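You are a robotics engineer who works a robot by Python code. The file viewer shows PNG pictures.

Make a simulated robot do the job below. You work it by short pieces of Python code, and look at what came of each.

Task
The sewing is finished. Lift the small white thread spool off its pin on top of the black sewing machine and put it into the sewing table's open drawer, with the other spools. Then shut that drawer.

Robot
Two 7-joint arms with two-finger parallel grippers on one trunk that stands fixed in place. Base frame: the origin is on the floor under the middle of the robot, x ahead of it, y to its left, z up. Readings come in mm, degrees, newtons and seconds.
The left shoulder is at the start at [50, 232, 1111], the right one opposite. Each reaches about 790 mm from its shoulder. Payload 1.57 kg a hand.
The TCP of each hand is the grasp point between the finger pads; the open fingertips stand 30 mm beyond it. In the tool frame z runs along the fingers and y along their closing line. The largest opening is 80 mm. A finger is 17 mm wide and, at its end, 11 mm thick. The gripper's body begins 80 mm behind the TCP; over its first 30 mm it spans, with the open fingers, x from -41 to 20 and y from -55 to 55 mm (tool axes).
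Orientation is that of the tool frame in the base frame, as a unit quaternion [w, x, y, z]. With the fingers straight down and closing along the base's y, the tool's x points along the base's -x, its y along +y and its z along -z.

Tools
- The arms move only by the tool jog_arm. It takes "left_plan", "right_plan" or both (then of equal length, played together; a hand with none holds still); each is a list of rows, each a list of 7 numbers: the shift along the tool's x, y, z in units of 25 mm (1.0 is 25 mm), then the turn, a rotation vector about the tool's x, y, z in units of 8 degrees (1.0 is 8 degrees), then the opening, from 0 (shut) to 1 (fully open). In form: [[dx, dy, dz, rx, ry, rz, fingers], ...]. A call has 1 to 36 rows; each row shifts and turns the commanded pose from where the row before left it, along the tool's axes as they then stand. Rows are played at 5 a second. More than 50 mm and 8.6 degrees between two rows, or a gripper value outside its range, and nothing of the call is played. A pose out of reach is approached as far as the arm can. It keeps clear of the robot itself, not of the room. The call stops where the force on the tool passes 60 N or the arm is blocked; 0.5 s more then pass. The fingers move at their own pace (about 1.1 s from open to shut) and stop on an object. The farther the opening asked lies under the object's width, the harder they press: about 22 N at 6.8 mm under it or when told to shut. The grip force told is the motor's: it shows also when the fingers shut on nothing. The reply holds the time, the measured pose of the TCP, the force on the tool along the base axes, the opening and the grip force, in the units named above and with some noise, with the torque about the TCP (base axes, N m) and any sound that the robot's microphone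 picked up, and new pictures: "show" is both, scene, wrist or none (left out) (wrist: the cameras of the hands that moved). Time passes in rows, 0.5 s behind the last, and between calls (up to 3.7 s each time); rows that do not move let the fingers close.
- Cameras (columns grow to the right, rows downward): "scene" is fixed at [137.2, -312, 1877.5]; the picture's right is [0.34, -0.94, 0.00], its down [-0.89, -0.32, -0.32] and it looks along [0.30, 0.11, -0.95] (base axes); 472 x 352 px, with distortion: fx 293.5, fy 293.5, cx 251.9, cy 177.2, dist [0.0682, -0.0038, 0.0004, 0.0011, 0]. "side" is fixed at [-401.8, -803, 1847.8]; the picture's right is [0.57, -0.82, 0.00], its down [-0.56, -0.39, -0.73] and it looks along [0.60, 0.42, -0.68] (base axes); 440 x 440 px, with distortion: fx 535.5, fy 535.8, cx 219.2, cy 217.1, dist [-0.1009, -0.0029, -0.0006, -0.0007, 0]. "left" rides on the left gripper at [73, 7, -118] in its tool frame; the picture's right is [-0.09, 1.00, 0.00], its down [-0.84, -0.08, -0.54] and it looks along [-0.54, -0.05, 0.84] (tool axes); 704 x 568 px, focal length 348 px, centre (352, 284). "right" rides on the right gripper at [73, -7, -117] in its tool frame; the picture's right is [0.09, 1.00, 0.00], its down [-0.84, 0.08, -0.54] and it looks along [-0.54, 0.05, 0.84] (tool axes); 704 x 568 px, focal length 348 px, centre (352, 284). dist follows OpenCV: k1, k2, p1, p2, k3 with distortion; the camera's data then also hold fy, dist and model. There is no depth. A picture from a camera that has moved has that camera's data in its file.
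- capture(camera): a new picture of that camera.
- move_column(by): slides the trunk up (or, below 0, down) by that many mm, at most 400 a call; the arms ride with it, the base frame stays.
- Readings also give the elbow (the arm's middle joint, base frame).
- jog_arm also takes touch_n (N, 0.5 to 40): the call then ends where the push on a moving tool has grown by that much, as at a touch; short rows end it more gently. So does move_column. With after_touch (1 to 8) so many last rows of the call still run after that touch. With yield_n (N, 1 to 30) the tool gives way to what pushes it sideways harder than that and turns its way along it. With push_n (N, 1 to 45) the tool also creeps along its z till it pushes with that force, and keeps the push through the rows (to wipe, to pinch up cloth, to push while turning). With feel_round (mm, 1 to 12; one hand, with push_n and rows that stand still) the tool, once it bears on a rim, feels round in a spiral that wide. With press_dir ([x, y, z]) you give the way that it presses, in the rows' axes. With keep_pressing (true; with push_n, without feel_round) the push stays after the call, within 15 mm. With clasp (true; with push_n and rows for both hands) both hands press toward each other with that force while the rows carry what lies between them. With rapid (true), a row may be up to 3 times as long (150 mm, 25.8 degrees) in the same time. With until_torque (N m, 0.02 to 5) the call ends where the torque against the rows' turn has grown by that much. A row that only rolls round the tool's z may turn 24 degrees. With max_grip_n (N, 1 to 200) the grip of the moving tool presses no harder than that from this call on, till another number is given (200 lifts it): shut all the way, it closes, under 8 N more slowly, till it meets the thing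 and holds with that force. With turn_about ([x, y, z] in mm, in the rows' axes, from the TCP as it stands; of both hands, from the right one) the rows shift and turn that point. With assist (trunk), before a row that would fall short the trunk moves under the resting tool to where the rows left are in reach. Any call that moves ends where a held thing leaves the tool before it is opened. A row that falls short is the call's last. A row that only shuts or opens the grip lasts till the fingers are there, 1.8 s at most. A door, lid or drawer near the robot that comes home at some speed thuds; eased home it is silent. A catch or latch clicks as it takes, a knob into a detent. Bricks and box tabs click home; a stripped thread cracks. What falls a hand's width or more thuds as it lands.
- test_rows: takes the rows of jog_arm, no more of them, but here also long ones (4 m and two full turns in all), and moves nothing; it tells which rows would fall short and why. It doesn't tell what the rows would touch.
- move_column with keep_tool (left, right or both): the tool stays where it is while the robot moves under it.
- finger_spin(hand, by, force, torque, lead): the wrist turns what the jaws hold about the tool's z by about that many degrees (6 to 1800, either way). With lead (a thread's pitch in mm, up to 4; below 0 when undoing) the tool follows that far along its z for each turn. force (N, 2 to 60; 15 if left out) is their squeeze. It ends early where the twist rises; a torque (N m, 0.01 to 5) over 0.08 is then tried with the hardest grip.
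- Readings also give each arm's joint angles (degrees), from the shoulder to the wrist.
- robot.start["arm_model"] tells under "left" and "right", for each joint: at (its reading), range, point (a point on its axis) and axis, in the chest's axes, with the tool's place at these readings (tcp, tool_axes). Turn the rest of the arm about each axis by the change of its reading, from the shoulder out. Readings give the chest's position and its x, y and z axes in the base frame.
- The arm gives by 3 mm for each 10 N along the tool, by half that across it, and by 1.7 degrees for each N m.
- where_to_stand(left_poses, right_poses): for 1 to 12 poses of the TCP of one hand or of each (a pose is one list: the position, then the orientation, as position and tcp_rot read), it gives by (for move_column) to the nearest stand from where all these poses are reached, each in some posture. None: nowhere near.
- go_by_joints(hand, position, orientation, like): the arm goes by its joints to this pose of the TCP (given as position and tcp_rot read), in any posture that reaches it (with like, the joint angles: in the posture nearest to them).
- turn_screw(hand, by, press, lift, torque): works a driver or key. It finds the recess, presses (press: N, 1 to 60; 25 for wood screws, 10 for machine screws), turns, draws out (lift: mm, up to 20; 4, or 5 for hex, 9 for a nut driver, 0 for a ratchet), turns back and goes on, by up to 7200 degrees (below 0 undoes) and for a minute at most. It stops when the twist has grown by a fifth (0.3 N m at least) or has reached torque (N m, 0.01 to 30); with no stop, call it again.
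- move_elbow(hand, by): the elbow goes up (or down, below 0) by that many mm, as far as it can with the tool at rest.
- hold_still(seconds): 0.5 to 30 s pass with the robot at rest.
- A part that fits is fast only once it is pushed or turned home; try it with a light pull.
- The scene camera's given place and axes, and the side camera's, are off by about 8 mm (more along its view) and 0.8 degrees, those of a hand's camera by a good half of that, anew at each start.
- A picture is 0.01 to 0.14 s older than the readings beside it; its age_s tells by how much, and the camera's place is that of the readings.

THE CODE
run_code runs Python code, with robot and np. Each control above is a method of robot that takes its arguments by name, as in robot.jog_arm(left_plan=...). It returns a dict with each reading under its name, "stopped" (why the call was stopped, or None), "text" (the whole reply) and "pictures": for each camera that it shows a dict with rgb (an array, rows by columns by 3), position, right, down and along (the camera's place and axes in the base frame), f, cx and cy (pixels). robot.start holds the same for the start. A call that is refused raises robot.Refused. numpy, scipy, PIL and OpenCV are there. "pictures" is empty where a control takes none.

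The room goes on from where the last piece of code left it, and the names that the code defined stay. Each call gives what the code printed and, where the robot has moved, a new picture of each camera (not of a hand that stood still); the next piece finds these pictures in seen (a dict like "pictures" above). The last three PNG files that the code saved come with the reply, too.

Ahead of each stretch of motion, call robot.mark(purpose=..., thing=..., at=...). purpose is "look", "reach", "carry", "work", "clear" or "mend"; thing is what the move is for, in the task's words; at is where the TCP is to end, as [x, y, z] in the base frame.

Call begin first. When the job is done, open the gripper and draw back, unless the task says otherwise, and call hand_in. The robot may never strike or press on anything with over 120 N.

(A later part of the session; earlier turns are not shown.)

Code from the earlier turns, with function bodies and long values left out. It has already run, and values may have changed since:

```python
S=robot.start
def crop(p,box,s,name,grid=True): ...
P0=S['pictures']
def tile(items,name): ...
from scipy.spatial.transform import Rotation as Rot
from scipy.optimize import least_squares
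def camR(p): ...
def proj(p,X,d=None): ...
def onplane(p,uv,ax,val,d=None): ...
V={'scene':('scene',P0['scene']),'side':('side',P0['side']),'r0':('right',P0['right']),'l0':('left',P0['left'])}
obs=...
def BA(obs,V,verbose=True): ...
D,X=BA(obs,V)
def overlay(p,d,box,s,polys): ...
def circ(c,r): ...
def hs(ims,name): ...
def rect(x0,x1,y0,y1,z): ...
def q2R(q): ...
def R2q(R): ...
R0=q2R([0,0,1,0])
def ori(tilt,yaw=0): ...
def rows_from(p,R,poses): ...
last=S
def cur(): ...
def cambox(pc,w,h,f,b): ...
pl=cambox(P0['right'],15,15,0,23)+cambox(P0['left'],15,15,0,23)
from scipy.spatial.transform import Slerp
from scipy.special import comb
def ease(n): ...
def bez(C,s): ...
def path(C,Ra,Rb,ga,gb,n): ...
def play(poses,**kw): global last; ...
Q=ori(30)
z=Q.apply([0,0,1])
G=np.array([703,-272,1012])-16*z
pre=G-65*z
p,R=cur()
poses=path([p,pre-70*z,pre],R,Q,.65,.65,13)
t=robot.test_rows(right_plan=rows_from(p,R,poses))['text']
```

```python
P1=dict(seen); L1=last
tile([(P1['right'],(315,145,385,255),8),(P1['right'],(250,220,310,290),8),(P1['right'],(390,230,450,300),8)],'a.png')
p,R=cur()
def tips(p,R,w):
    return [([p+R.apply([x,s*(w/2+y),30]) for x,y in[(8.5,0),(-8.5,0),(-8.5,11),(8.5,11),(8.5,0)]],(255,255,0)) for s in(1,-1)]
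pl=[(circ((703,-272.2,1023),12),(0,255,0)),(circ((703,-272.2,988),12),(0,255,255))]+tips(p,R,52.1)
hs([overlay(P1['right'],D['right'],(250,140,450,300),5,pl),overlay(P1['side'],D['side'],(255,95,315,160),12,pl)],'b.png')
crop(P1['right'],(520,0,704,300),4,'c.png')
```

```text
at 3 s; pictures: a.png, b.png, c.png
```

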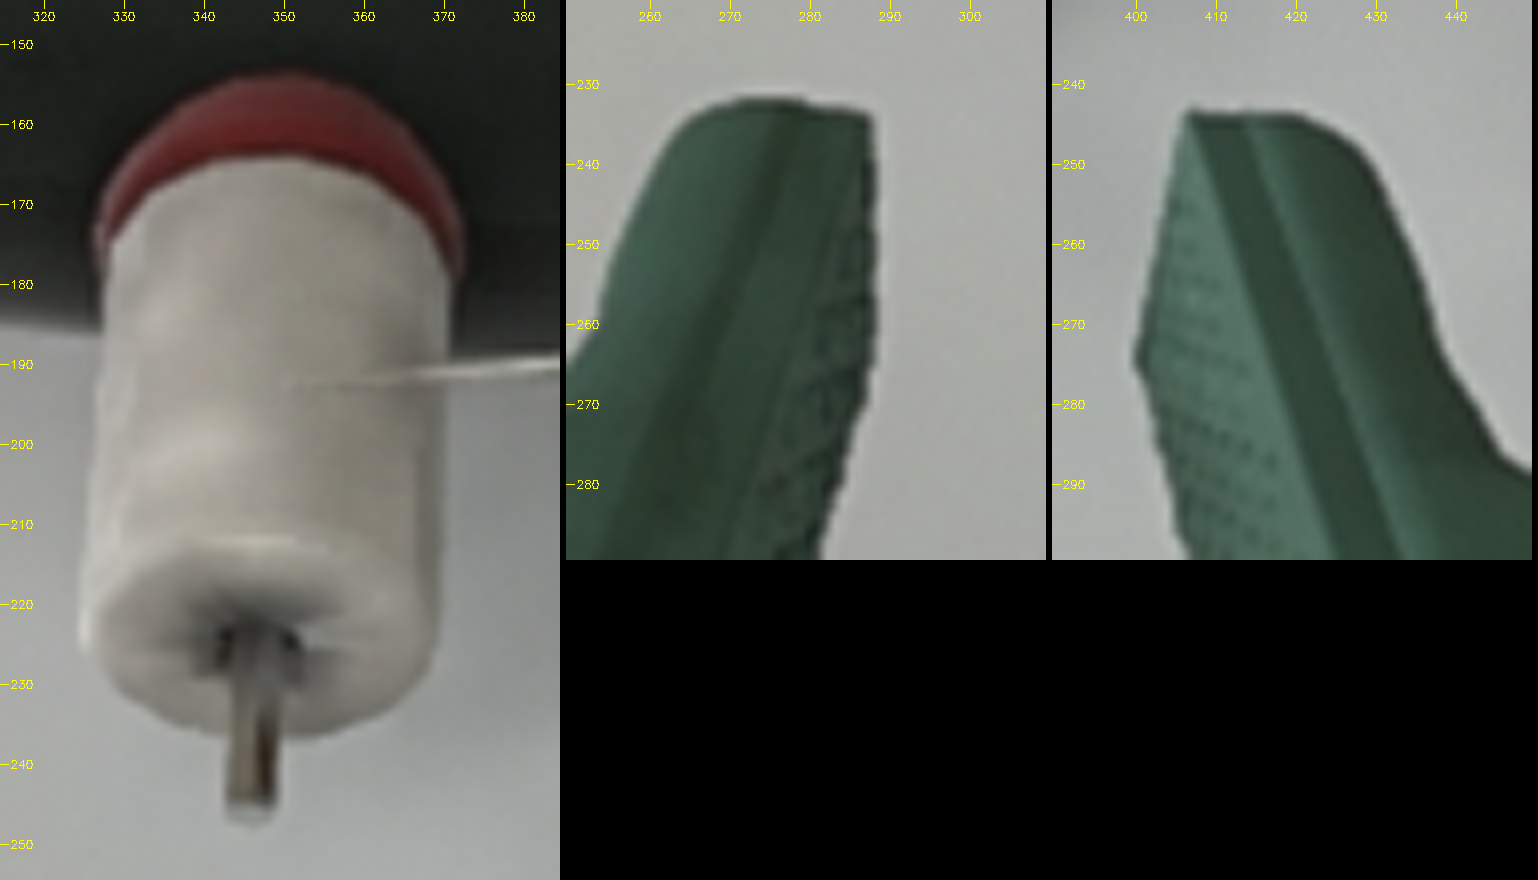

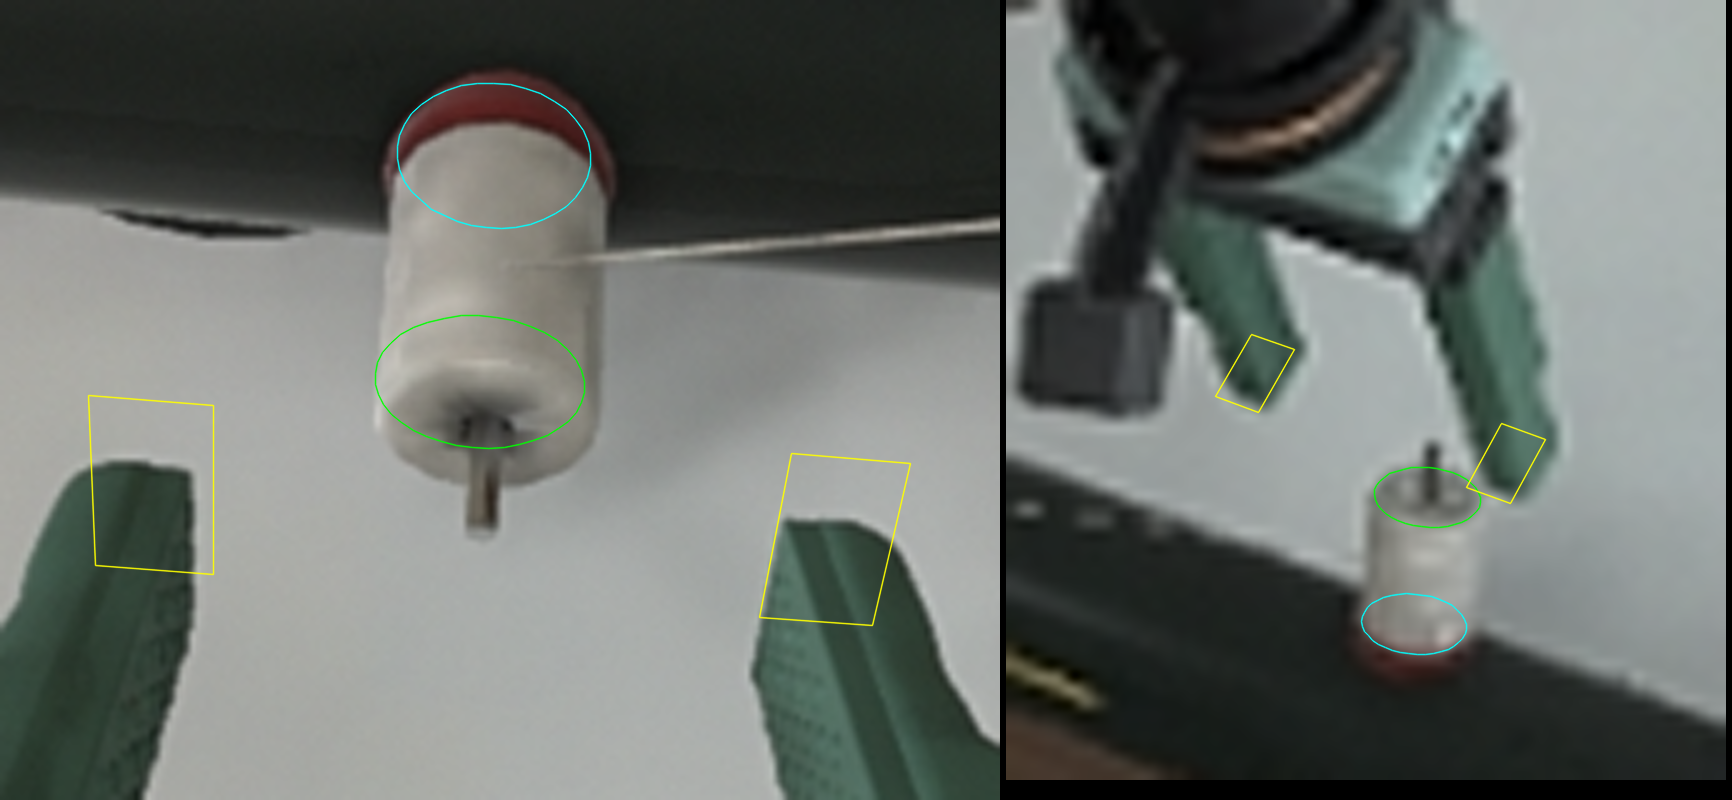

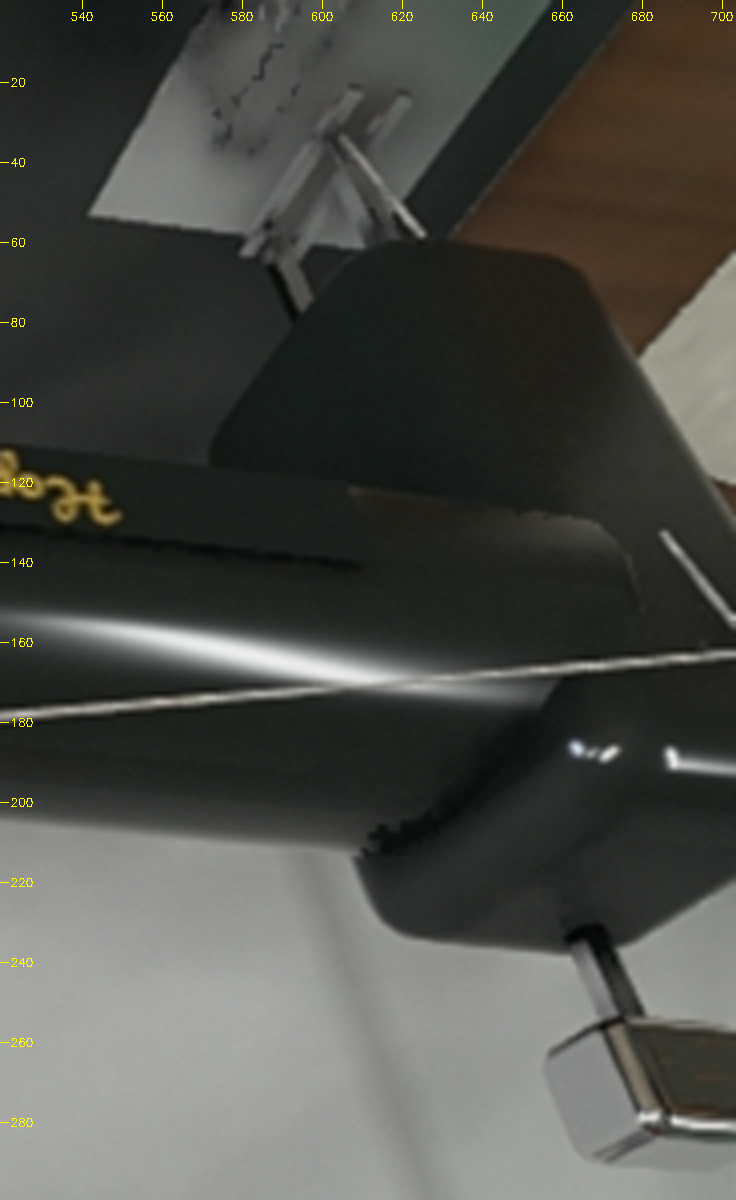

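```python
tile([(P0['right'],(235,220,275,280),10),(P0['right'],(415,235,455,295),10),(P0['left'],(245,230,285,290),10),(P0['left'],(420,215,460,275),10)],'a.png')
```

```text
at 3 s; pictures: a.png
```

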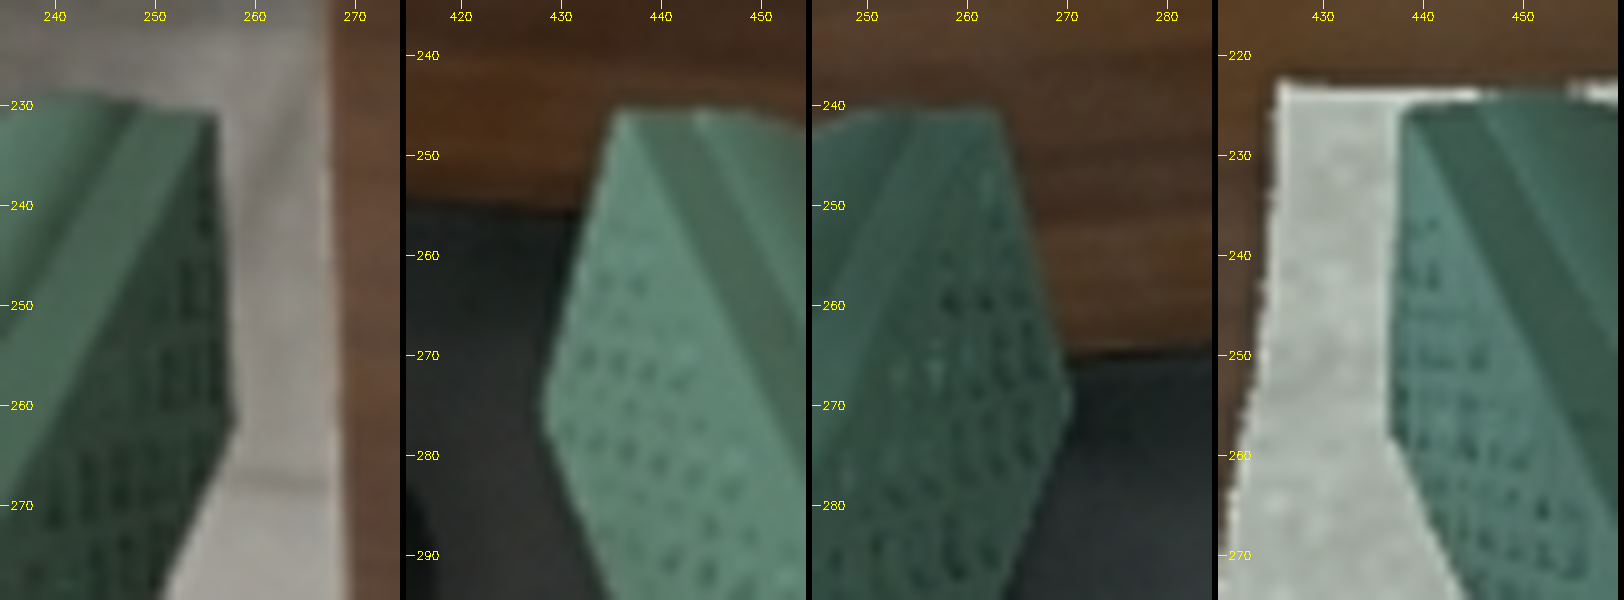

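```python
V['r1']=('right',P1['right'])
obs['pintip']['r1']=(345.8,246.2); obs['spooltop']['r1']=(346.9,224.3); obs['plateBR']['r1']=(541.5,53.3)
obs['spooltop']['scene']=(296.4,109.4)
FT=[('r0',S,'right',[(1,-1,(256.3,231)),(-1,-1,(258.2,262.3)),(1,1,(435.5,245.3)),(-1,1,(427.8,276))]),
    ('l0',S,'left',[(1,-1,(263.2,240.3)),(-1,-1,(270.7,270)),(1,1,(437.8,225.2)),(-1,1,(436.5,257))]),
    ('r1',L1,'right',[(1,-1,(288,233.7)),(-1,-1,(288.2,265)),(1,1,(406.3,243.1)),(-1,1,(399.8,274))])]
def BA(obs,V):
    cams=sorted({V[v][0] for o in obs.values() for v in o}); names=list(obs); nc=6*len(cams)
    X0=[least_squares(lambda X:np.concatenate([proj(V[v][1],X)[0]-uv for v,uv in obs[n].items()]),X.get(n,[350,-450,700.])).x for n in names]
    def res(a):
        D={c:a[6*i:6*i+6] for i,c in enumerate(cams)}; hw,ln,dw=a[nc:nc+3]; Xs=a[nc+3:].reshape(-1,3)
        r=[[(hw-8.5)/1,(ln-30)/.7,dw/.5]]
        for c in cams:
            r.append(D[c]/(np.array([5,5,8,.5,.5,.5]) if c in('scene','side') else np.array([3,3,4,.3,.3,.3])))
        for v,L,h,pts in FT:
            p=np.array(L[h+'_position']);R=q2R(L[h+'_tcp_rot']);w=L[h+'_gripper_width']
            for sx,sy,uv in pts: r.append((proj(V[v][1],p+R.apply([sx*hw,sy*(w/2+dw),ln]),D[h])[0]-uv)/1.)
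        for n,x in zip(names,Xs):
            for v,uv in obs[n].items(): r.append((proj(V[v][1],x,D[V[v][0]])[0]-uv)/.6)
        return np.concatenate(r)
    s=least_squares(res,np.r_[np.zeros(nc),8.5,30,0,np.ravel(X0)],loss='soft_l1',f_scale=2)
    a=s.x; D={c:a[6*i:6*i+6] for i,c in enumerate(cams)}; Xn=dict(zip(names,a[nc+3:].reshape(-1,3)))
    sd=np.sqrt(np.diag(np.linalg.inv(s.jac.T@s.jac)))[nc+3:].reshape(-1,3)
    print(a[nc:nc+3].round(2),s.cost)
    for c in cams: print(c,D[c].round(2))
    for n,e in zip(names,sd): print(n,Xn[n].round(1),e.round(1),{v:(proj(V[v][1],Xn[n],D[V[v][0]])[0]-uv).round(1).tolist() for v,uv in obs[n].items()})
    return D,Xn
D,X=BA(obs,V)
c=X['spooltop']
pl=[(circ(c,12.3),(0,255,0)),(circ(c-[0,0,35],12.3),(0,255,255))]+tips(*cur(),52.1)
hs([overlay(P1['right'],D['right'],(250,140,450,300),5,pl),overlay(P1['side'],D['side'],(255,95,315,160),12,pl)],'b.png')
```

```text
[ 8.29 29.56  0.98] 46.572852450755455
left [ 0.12 -2.18 -3.91  0.23  0.15  0.1 ]
right [ 1.46 -5.42  1.66  0.28 -0.71 -0.1 ]
scene [-1.71 -1.56 -8.39 -0.49 -0.14 -0.  ]
side [-3.31  1.63 -0.11 -0.   -0.12 -0.25]
pintip [ 698.3 -270.  1041.4] [2.5 0.4 1.6] {'side': [-0.1, -0.1], 'r0': [0.2, 0.3], 'l0': [0.1, 0.2], 'r1': [-0.1, -0.2]}
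spooltop [ 700.7 -269.7 1025.2] [2.6 0.4 1.8] {'scene': [0.1, -0.5], 'side': [0.2, 0.2], 'r0': [-0.1, 0.2], 'l0': [-0.4, -0.6], 'r1': [0.2, 0.0]}
tabFR [ 464.  -547.4  776.7] [2.4 2.  3.8] {'scene': [0.1, 0.0], 'side': [-0.2, -0.3], 'r0': [-0.4, 0.1], 'l0': [0.2, -0.4]}
tabBR [ 890.8 -548.3  777.3] [6.1 2.1 5.6] {'scene': [0.6, 0.3], 'side': [0.2, -0.2], 'r0': [0.5, -0.1]}
sgreen [ 388.5 -487.   718. ] [2.3 1.9 4.1] {'scene': [0.1, 0.2], 'side': [0.1, -0.1], 'r0': [0.0, 0.1], 'l0': [0.0, -0.1]}
sgrey [ 387.2 -443.9  718.1] [2.3 1.8 4. ] {'scene': [0.0, 0.2], 'side': [0.1, -0.0], 'r0': [0.1, 0.1], 'l0': [-0.0, -0.2]}
spurple [ 435.4 -487.8  718.1] [2.4 1.9 4.1] {'scene': [0.3, -0.0], 'side': [-0.0, -0.2], 'r0': [-0.1, -0.0], 'l0': [0.1, -0.2]}
solive [ 435.  -446.   718.5] [2.4 1.7 4.1] {'scene': [0.1, 0.1], 'side': [-0.1, -0.0], 'r0': [-0.0, 0.1], 'l0': [0.0, -0.0]}
knob [ 198.5 -466.   704.3] [2.1 2.3 4.3] {'scene': [-0.2, 0.7], 'side': [0.3, -0.2], 'l0': [0.1, 0.0]}
frontTL [ 219.9 -403.6  743.6] [2.  2.  3.9] {'scene': [-0.3, -1.1], 'side': [-0.0, 0.3], 'l0': [-0.2, -0.1]}
frontTR [ 220.8 -525.6  742.9] [2.1 2.4 4.1] {'scene': [0.1, -0.4], 'side': [-0.7, 0.4], 'l0': [-0.2, 0.3]}
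bedFR [ 610.8 -369.8  784.6] [3.  1.4 3.8] {'side': [0.1, 0.6], 'r0': [0.4, -0.0], 'l0': [-0.2, 0.4]}
cranktip [ 695.8 -507.2  811.1] [3.6 1.8 3.7] {'side': [-0.1, -0.3], 'r0': [-0.2, -0.6], 'l0': [0.2, 0.5]}
plateFL [663.7 -20.4 789.4] [4.  1.8 5.1] {'scene': [-0.4, -0.2], 'side': [0.0, 0.1], 'l0': [-0.2, 0.0]}
plateFR [664.4 -90.7 788.5] [3.9 1.6 4.8] {'side': [-0.1, 0.1], 'l0': [-0.0, 0.1]}
plateBR [720.5 -91.1 789.5] [3.1 1.5 3.5] {'scene': [-0.4, -0.5], 'side': [0.4, -0.4], 'l0': [0.1, 0.0], 'r1': [-0.1, -0.2]}
topknob [ 709.8  -55.1 1032.3] [2.7 1.2 2.1] {'scene': [-0.3, 1.1], 'side': [-0.1, 0.0], 'l0': [0.1, 0.2], 'r0': [-0.2, 0.3]}
at 3 s; pictures: b.png
```

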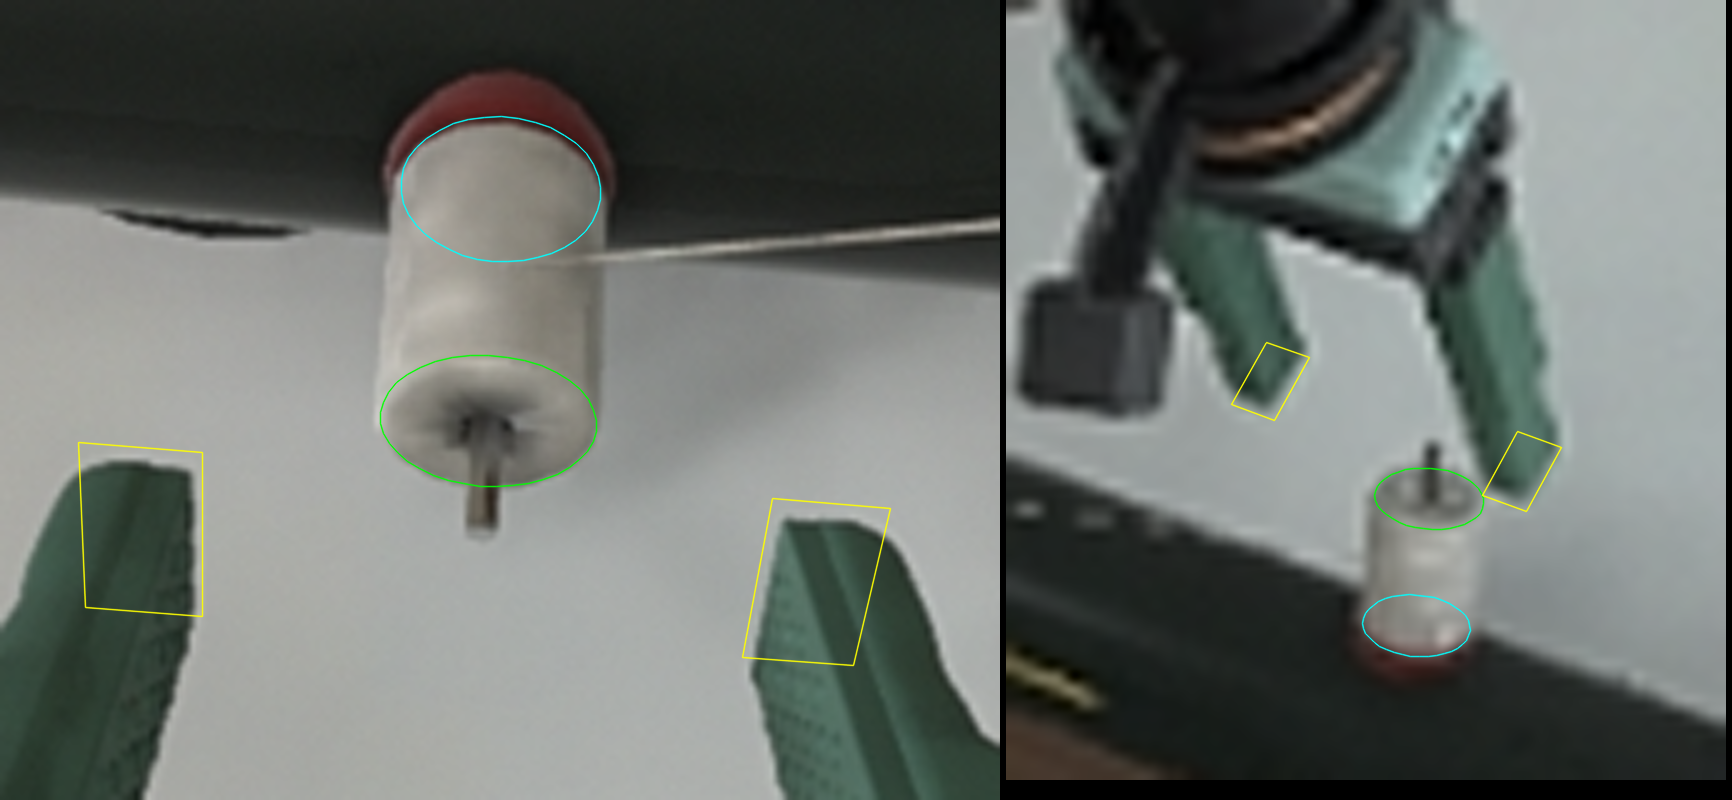

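```python
G=np.array([700.5,-270.2,1012.5])-16*z
p,R=cur()
robot.mark(purpose='reach',thing='small white thread spool',at=[float(a) for a in G])
play(path([p,G],R,Q,.65,.5,6),show='both')
P2=last['pictures']; L2=last
pl=[(circ(c,12.5),(0,255,0)),(circ(c-[0,0,35],12.5),(0,255,255))]+tips(*cur(),last['right_gripper_width'])
hs([overlay(P2['right'],D['right'],(250,190,450,380),5,pl),overlay(P2['side'],D['side'],(255,95,315,160),12,pl)],'b.png')
crop(P2['right'],(290,210,400,380),6,'a.png')
```

```text
time_s: 4.6
left_position: [345.2, -37.1, 1283.3]
left_tcp_rot: [0.002, 0.0, 1.0, -0.001]
left_contact_force: [-0.6, 1.1, 0.3]
left_torque: [0.03, -0.01, -0.01]
left_gripper_width: 80.1
left_finger_force: 0.0
left_joint angles: [149.5, -9.0, -107.4, 42.9, 150.5, -115.4, 57.0]
left_elbow: [203.8, 168.7, 1356.7]
right_position: [692.0, -271.2, 1026.7]
right_tcp_rot: [0.26, 0.0, 0.966, 0.0]
right_contact_force: [0.8, -0.5, 0.5]
right_torque: [-0.04, 0.0, -0.02]
right_gripper_width: 40.1
right_finger_force: 0.0
right_joint angles: [108.9, -17.6, 112.2, 47.4, 80.3, 64.0, 150.4]
right_elbow: [322.7, -162.0, 1194.5]
right joints allow a turn about the tool's z of: [20.0, -330.0]
trunk travel left (down, up): [-280.0, 163.0]
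chest position: [-1.2, 0.7, 1109.4]
chest axes: [[1.0, 0.0, -0.0001], [0.0, 1.0, 0.0], [0.0001, 0.0, 1.0]]
Traceback (most recent call last):
  File "code11", line 8, in <module>
    hs([overlay(P2['right'],D['right'],(250,190,450,380),5,pl),overlay(P2['side'],D['side'],(255,95,315,160),12,pl)],'b.png')
                                                                       ~~^^^^^^^^
KeyError: 'side'
at 5 s; pictures: scene, right, side
```

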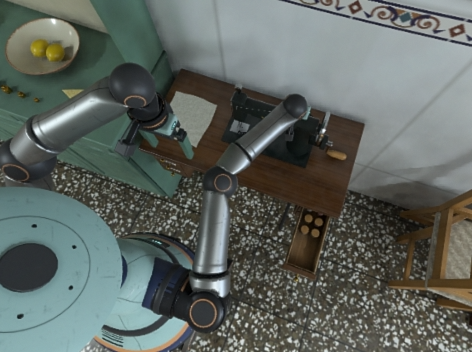

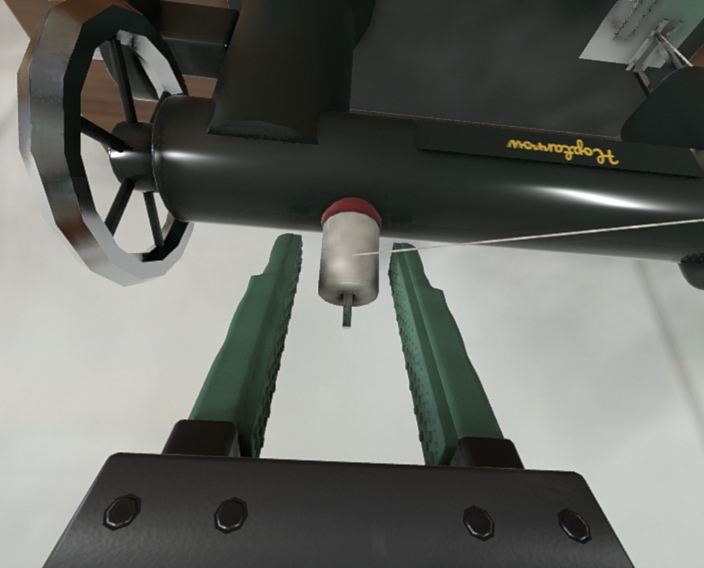

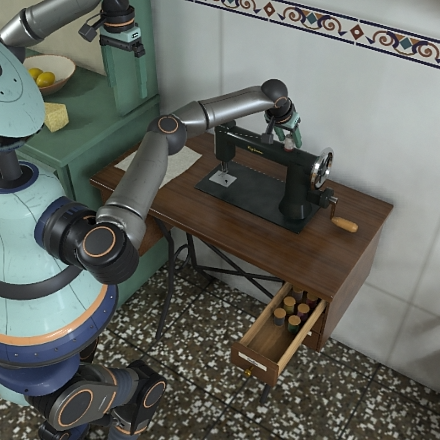

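```python
P2=dict(seen)
hs([overlay(P2['right'],D['right'],(250,190,450,350),5,pl),overlay(P2['side'],D['side'],(255,95,315,160),12,pl)],'b.png')
tile([(P2['right'],(290,190,410,340),6),(P2['side'],(255,95,315,160),12),(P2['right'],(570,40,600,70),8)],'a.png')
```

```text
at 5 s; pictures: b.png, a.png
```

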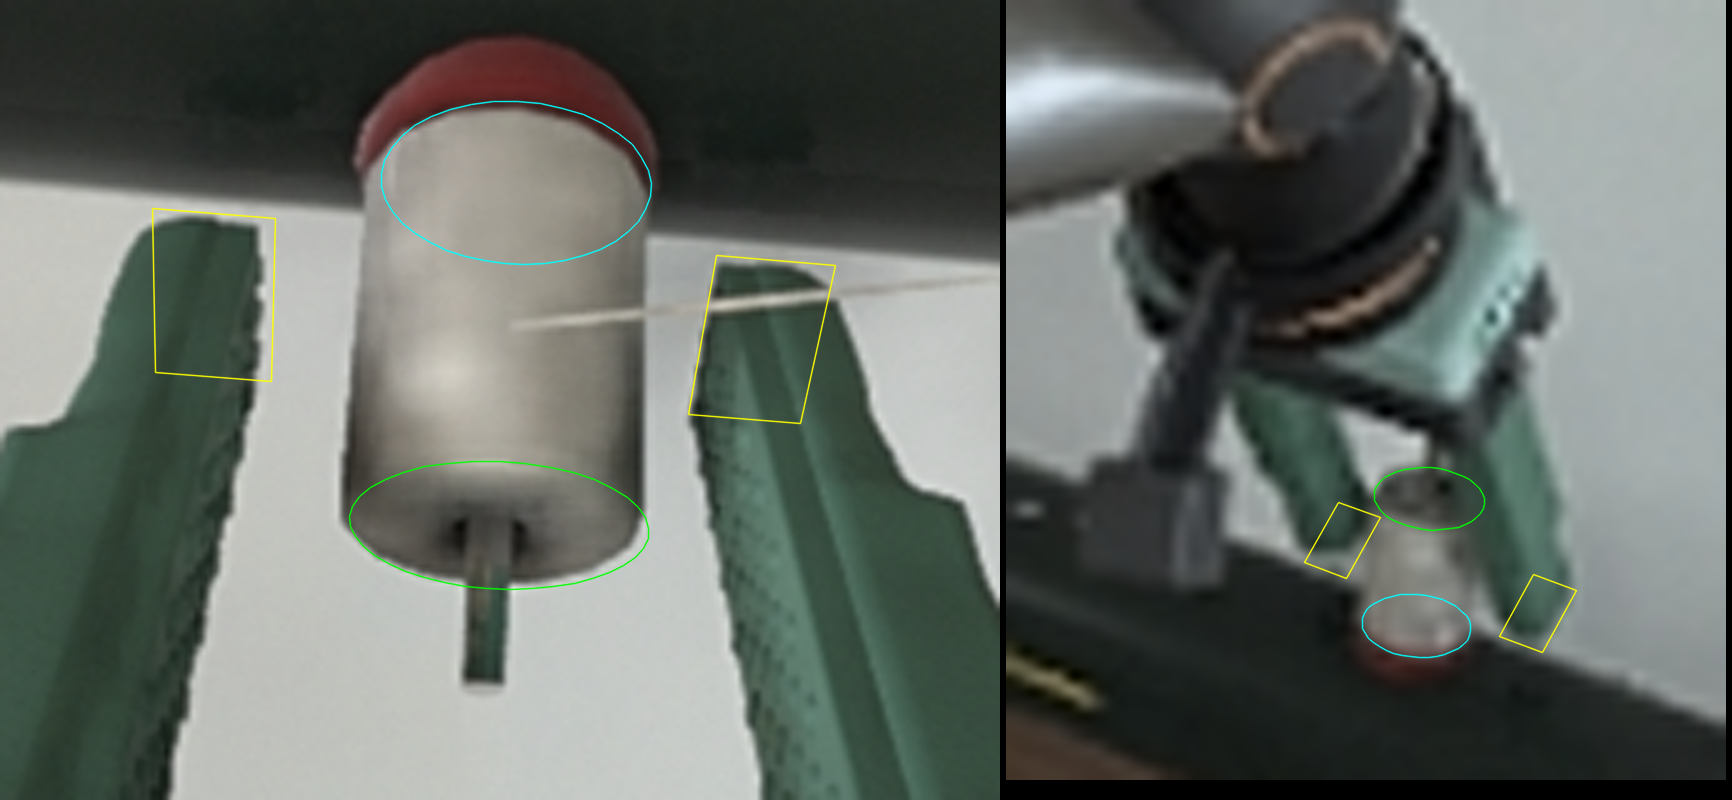

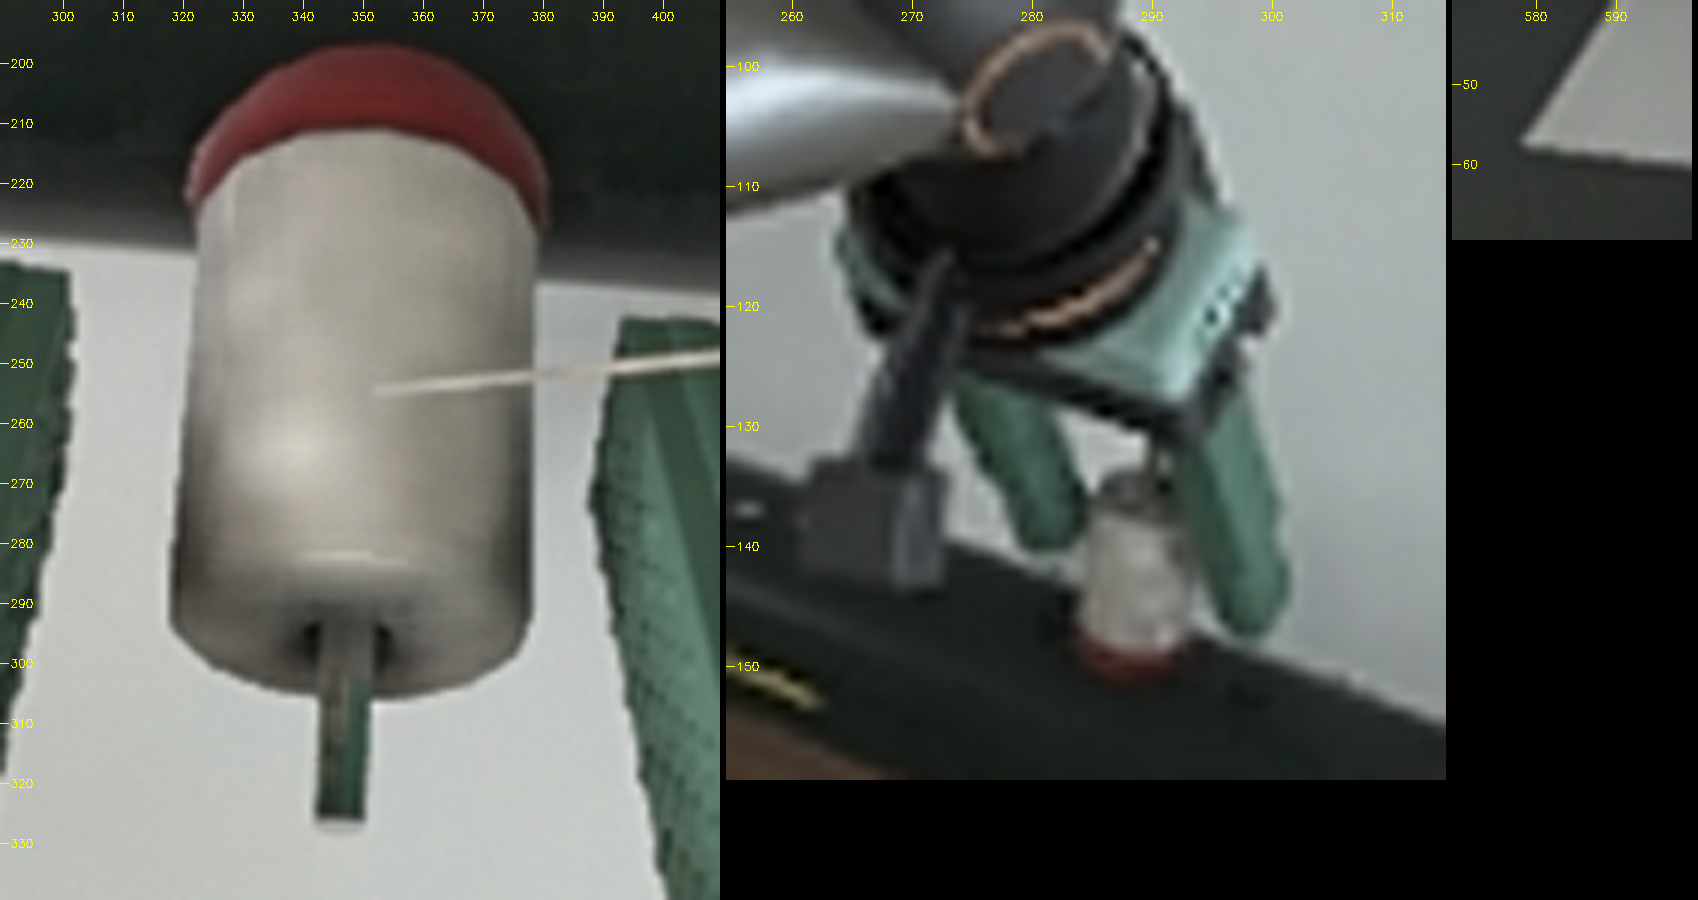

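```python
p,R=cur()
robot.mark(purpose='reach',thing='small white thread spool',at=[692.,-269.8,1026.7])
last=robot.jog_arm(right_plan=[[0,1.4/25,0,0,0,0,.4],[0,0,0,0,0,0,0],[0,0,0,0,0,0,0]],max_grip_n=15);print(last['text'])
```

```text
time_s: 5.9
left_position: [345.1, -37.2, 1283.3]
left_tcp_rot: [0.001, 0.0, 1.0, -0.001]
left_contact_force: [-0.2, 0.6, -0.2]
left_mean force: [-0.08, 0.05, -0.12]
left_torque: [0.03, 0.03, 0.02]
left_gripper_width: 80.1
left_finger_force: 0.0
left_joint angles: [149.5, -9.1, -107.4, 42.9, 150.5, -115.4, 57.0]
left_elbow: [203.8, 168.7, 1356.7]
right_position: [693.4, -268.9, 1026.2]
right_tcp_rot: [0.26, 0.001, 0.966, -0.001]
right_contact_force: [0.5, 0.3, 0.2]
right_mean force: [0.0, -0.18, 0.49]
right_torque: [0.03, -0.02, 0.0]
right_gripper_width: 25.0
right_finger_force: 13.4
right_joint angles: [108.8, -17.6, 112.0, 47.1, 80.2, 64.0, 150.9]
right_elbow: [322.7, -162.0, 1194.5]
right joints allow a turn about the tool's z of: [20.0, -330.0]
trunk travel left (down, up): [-280.0, 163.0]
chest position: [-1.3, 0.7, 1109.4]
chest axes: [[1.0, 0.0, 0.0], [0.0, 1.0, 0.0], [0.0, 0.0, 1.0]]
at 6 s; pictures: scene, right, side
```

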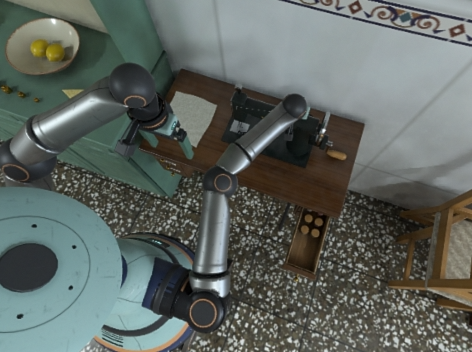

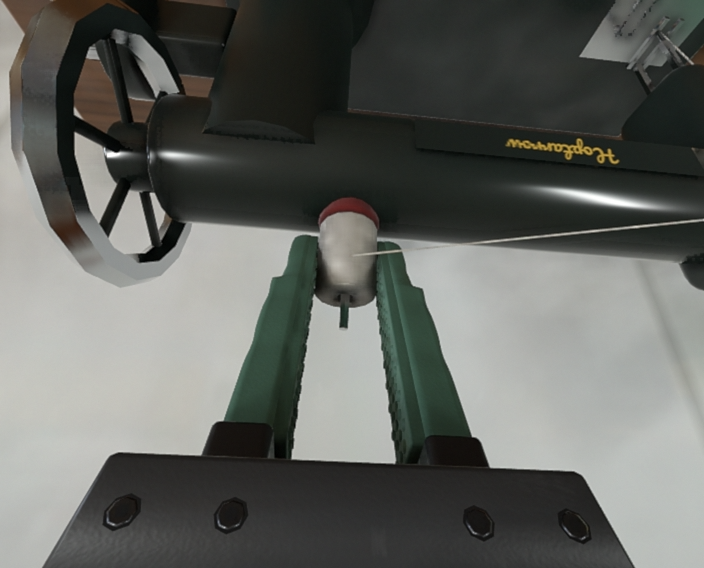

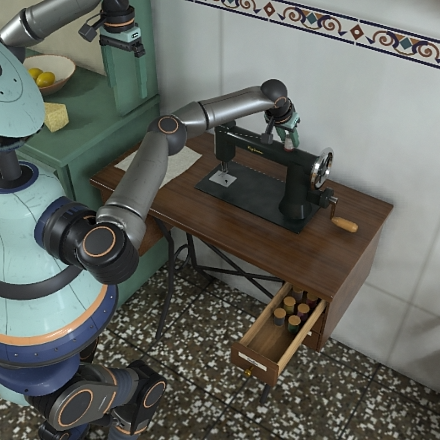

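```python
Lg=last; P3=dict(seen)
p,R=cur(); up=p+[0,0,65]
poses=[(p+(up-p)*k/13,R,0) for k in range(1,14)]
t=robot.test_rows(right_plan=rows_from(p,R,poses))['text'];print(t)
if 'every row' in t:
    robot.mark(purpose='carry',thing='small white thread spool',at=[float(a) for a in up])
    play(poses,touch_n=8)
```

```text
every row is in reach
time_s: 9.0
left_position: [345.1, -37.1, 1283.3]
left_tcp_rot: [0.001, 0.0, 1.0, -0.001]
left_contact_force: [-0.3, 0.7, 0.0]
left_torque: [0.04, -0.05, -0.01]
left_gripper_width: 80.1
left_finger_force: 0.0
left_joint angles: [149.5, -9.1, -107.4, 42.9, 150.5, -115.4, 57.0]
left_elbow: [203.8, 168.7, 1356.7]
right_position: [692.5, -269.6, 1091.2]
right_tcp_rot: [0.26, 0.001, 0.966, -0.001]
right_contact_force: [1.1, -0.6, -0.2]
right_torque: [-0.02, 0.02, -0.01]
right_gripper_width: 25.0
right_finger_force: 13.4
right_joint angles: [112.6, -13.4, 108.9, 36.9, 77.5, 71.8, 157.4]
right_elbow: [320.8, -184.3, 1214.7]
right joints allow a turn about the tool's z of: [10.0, -330.0]
trunk travel left (down, up): [-280.0, 163.0]
chest position: [-1.3, 0.8, 1109.4]
chest axes: [[1.0, 0.0, 0.0], [0.0, 1.0, -0.0001], [0.0, 0.0001, 1.0]]
at 9 s; pictures: scene, right, side
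```

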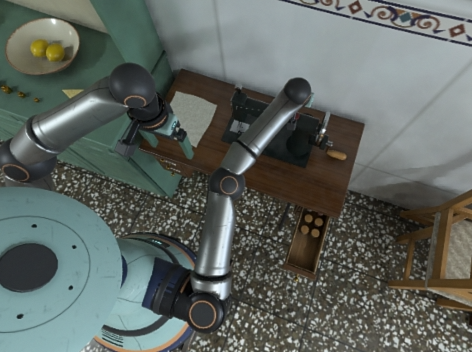

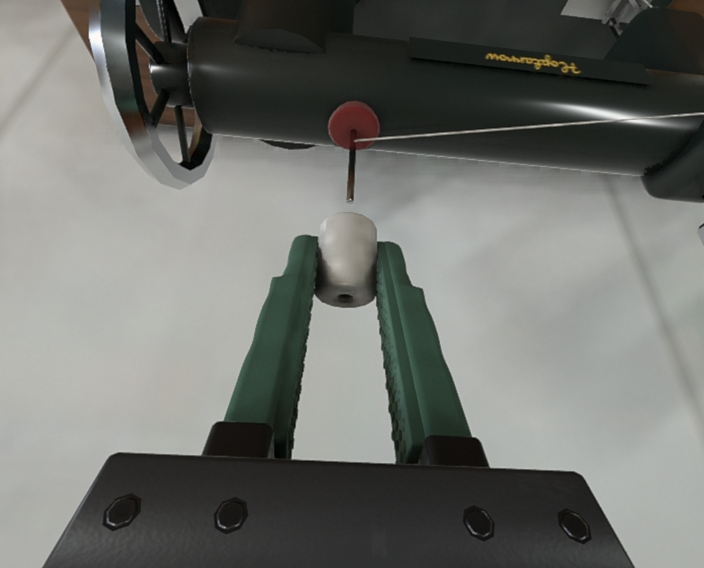

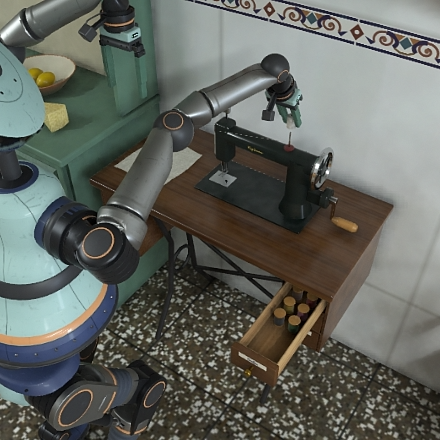

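```python
P4=dict(seen)
p,R=cur(); hov=np.array([334,-465,785.])
poses=path([p,[520,-300,1100],[334,-465,1020],hov],R,Q,0,0,21)
t=robot.test_rows(right_plan=rows_from(p,R,poses))['text'];print(t)
if 'every row' in t:
    robot.mark(purpose='carry',thing='small white thread spool',at=[336.,-465.,708.])
    play(poses)
```

```text
every row is in reach
time_s: 14.0
left_position: [345.1, -37.3, 1283.3]
left_tcp_rot: [0.002, 0.0, 1.0, -0.001]
left_contact_force: [-0.8, -0.1, -0.3]
left_torque: [0.01, 0.01, 0.01]
left_gripper_width: 80.1
left_finger_force: 0.0
left_joint angles: [149.5, -9.0, -107.4, 43.2, 150.5, -115.3, 57.1]
left_elbow: [200.7, 165.5, 1355.6]
right_position: [331.5, -464.3, 785.8]
right_tcp_rot: [0.257, 0.002, 0.966, 0.001]
right_contact_force: [0.6, 0.0, 0.0]
right_torque: [0.02, -0.02, -0.02]
right_gripper_width: 25.0
right_finger_force: 13.5
right_joint angles: [118.4, 22.8, 139.4, 119.7, 120.7, 50.1, 25.8]
right_elbow: [292.8, -361.0, 1224.1]
right joints allow a turn about the tool's z of: [220.0, -260.0]
trunk travel left (down, up): [-280.0, 163.0]
chest position: [0.1, 0.4, 1111.8]
chest axes: [[1.0, 0.0, 0.0], [0.0, 1.0, 0.0001], [0.0, -0.0001, 1.0]]
at 14 s; pictures: scene, right, side
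```

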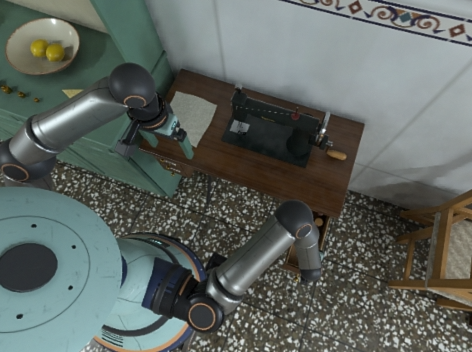

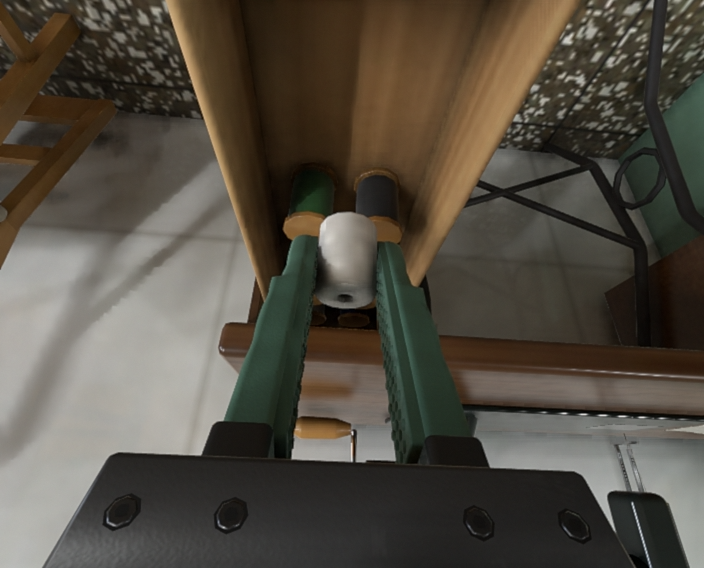

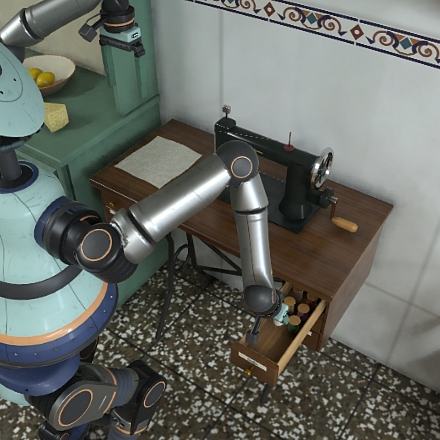

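```python
P5=dict(seen); L5=last
p,R=cur()
pl=[(rect(238,468,-519,-411,735),(0,255,0)),(rect(300,468,-515,-415,672),(0,255,255))]
for n in('sgreen','sgrey'):
    pl+=[(circ(X[n],16),(255,0,0)),(circ(X[n]-[0,0,46],16),(255,0,255))]
pl+=[(circ((343,-465,672),12.5),(255,255,255)),([X['tabFR'],X['tabFR']+[0,400,0]],(255,255,0))]
hs([overlay(P5['right'],D['right'],(200,90,480,380),4,pl)],'b.png')
crop(P5['right'],(270,150,420,260),8,'a.png')
```

```text
at 14 s; pictures: b.png, a.png
```

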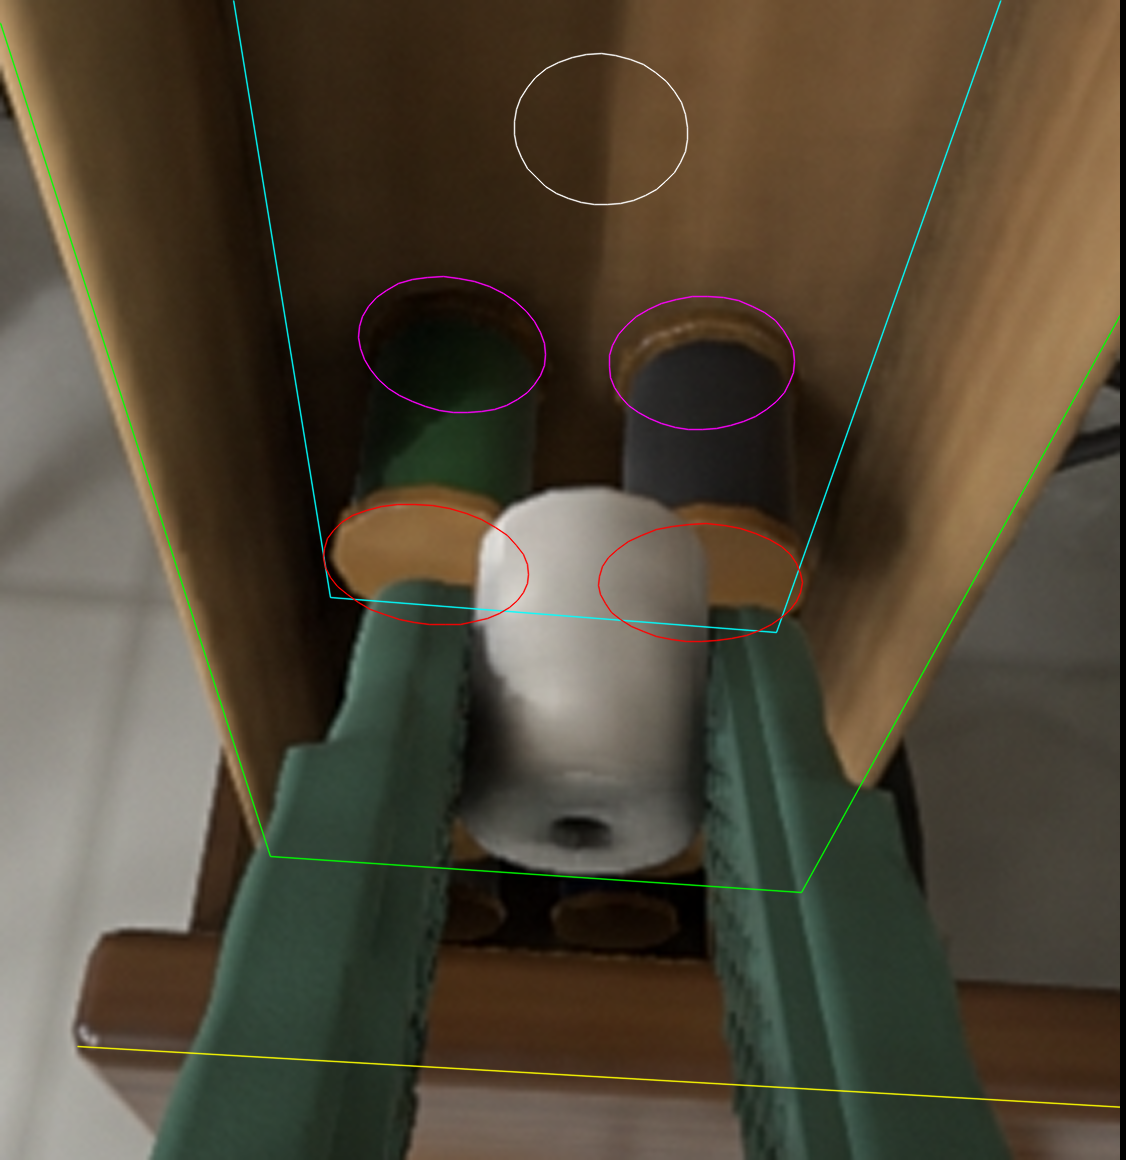

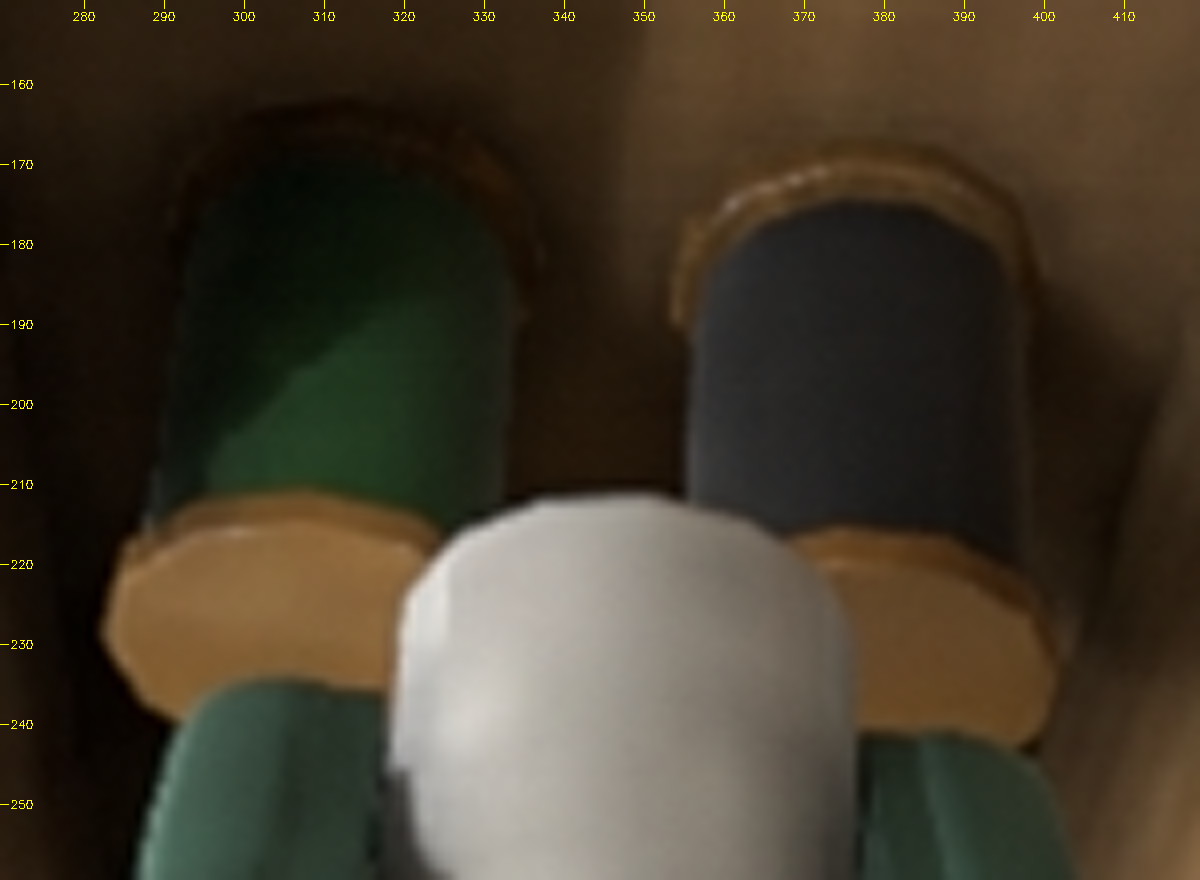

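```python
p,R=cur()
robot.mark(purpose='carry',thing='small white thread spool',at=[337.,-465.,709.])
play(path([p,[336.5,-465,724]],R,Q,0,0,6))
if last['stopped'] is None:
    p,R=cur()
    zs=np.cumsum([3,3,2]+[1.3]*10)
    play([(p-[0,0,d],R,0) for d in zs],touch_n=2.5)
```

```text
time_s: 15.7
left_position: [345.1, -37.4, 1283.2]
left_tcp_rot: [0.002, 0.0, 1.0, -0.001]
left_contact_force: [0.5, -0.2, 0.9]
left_torque: [-0.02, 0.01, -0.01]
left_gripper_width: 80.1
left_finger_force: 0.1
left_joint angles: [149.5, -8.6, -107.4, 44.0, 150.6, -114.7, 57.4]
left_elbow: [201.3, 170.8, 1359.9]
right_position: [337.0, -464.4, 724.1]
right_tcp_rot: [0.259, 0.0, 0.966, -0.002]
right_contact_force: [-0.8, 0.4, -0.8]
right_torque: [-0.03, -0.02, 0.02]
right_gripper_width: 25.0
right_finger_force: 14.1
right_joint angles: [102.5, 22.0, 145.8, 111.4, 130.0, 54.8, 25.1]
right_elbow: [315.8, -355.3, 1155.1]
right joints allow a turn about the tool's z of: [140.0, -250.0]
trunk travel left (down, up): [-280.0, 163.0]
chest position: [-0.1, 0.6, 1112.1]
chest axes: [[1.0, 0.0, 0.0], [0.0, 1.0, 0.0001], [0.0, -0.0001, 1.0]]
time_s: 18.1
left_position: [345.1, -37.1, 1283.4]
left_tcp_rot: [0.001, 0.0, 1.0, -0.001]
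left_contact_force: [-0.2, 0.2, -0.5]
left_torque: [0.01, -0.01, 0.0]
left_gripper_width: 80.1
left_finger_force: 0.2
left_joint angles: [149.5, -9.0, -107.4, 43.2, 150.5, -115.3, 57.1]
left_elbow: [200.2, 164.3, 1354.9]
right_position: [336.3, -464.0, 709.9]
right_tcp_rot: [0.259, 0.0, 0.966, -0.002]
right_contact_force: [-0.5, 0.1, -1.0]
right_torque: [-0.03, 0.01, 0.01]
right_gripper_width: 25.0
right_finger_force: 13.5
right_joint angles: [91.7, 11.6, 139.6, 109.5, 135.0, 65.1, 35.7]
right_elbow: [337.8, -303.3, 1104.5]
right joints allow a turn about the tool's z of: [140.0, -250.0]
trunk travel left (down, up): [-280.0, 163.0]
chest position: [-0.3, -0.2, 1110.9]
chest axes: [[1.0, 0.0, 0.0], [0.0, 1.0, 0.0], [0.0, 0.0, 1.0]]
stopped in row 10 (right hand): the force on the tool changed by as much as was asked; the commanded pose now lies on the row's line, as far along as the tool got
at 18 s; pictures: scene, right, side
```

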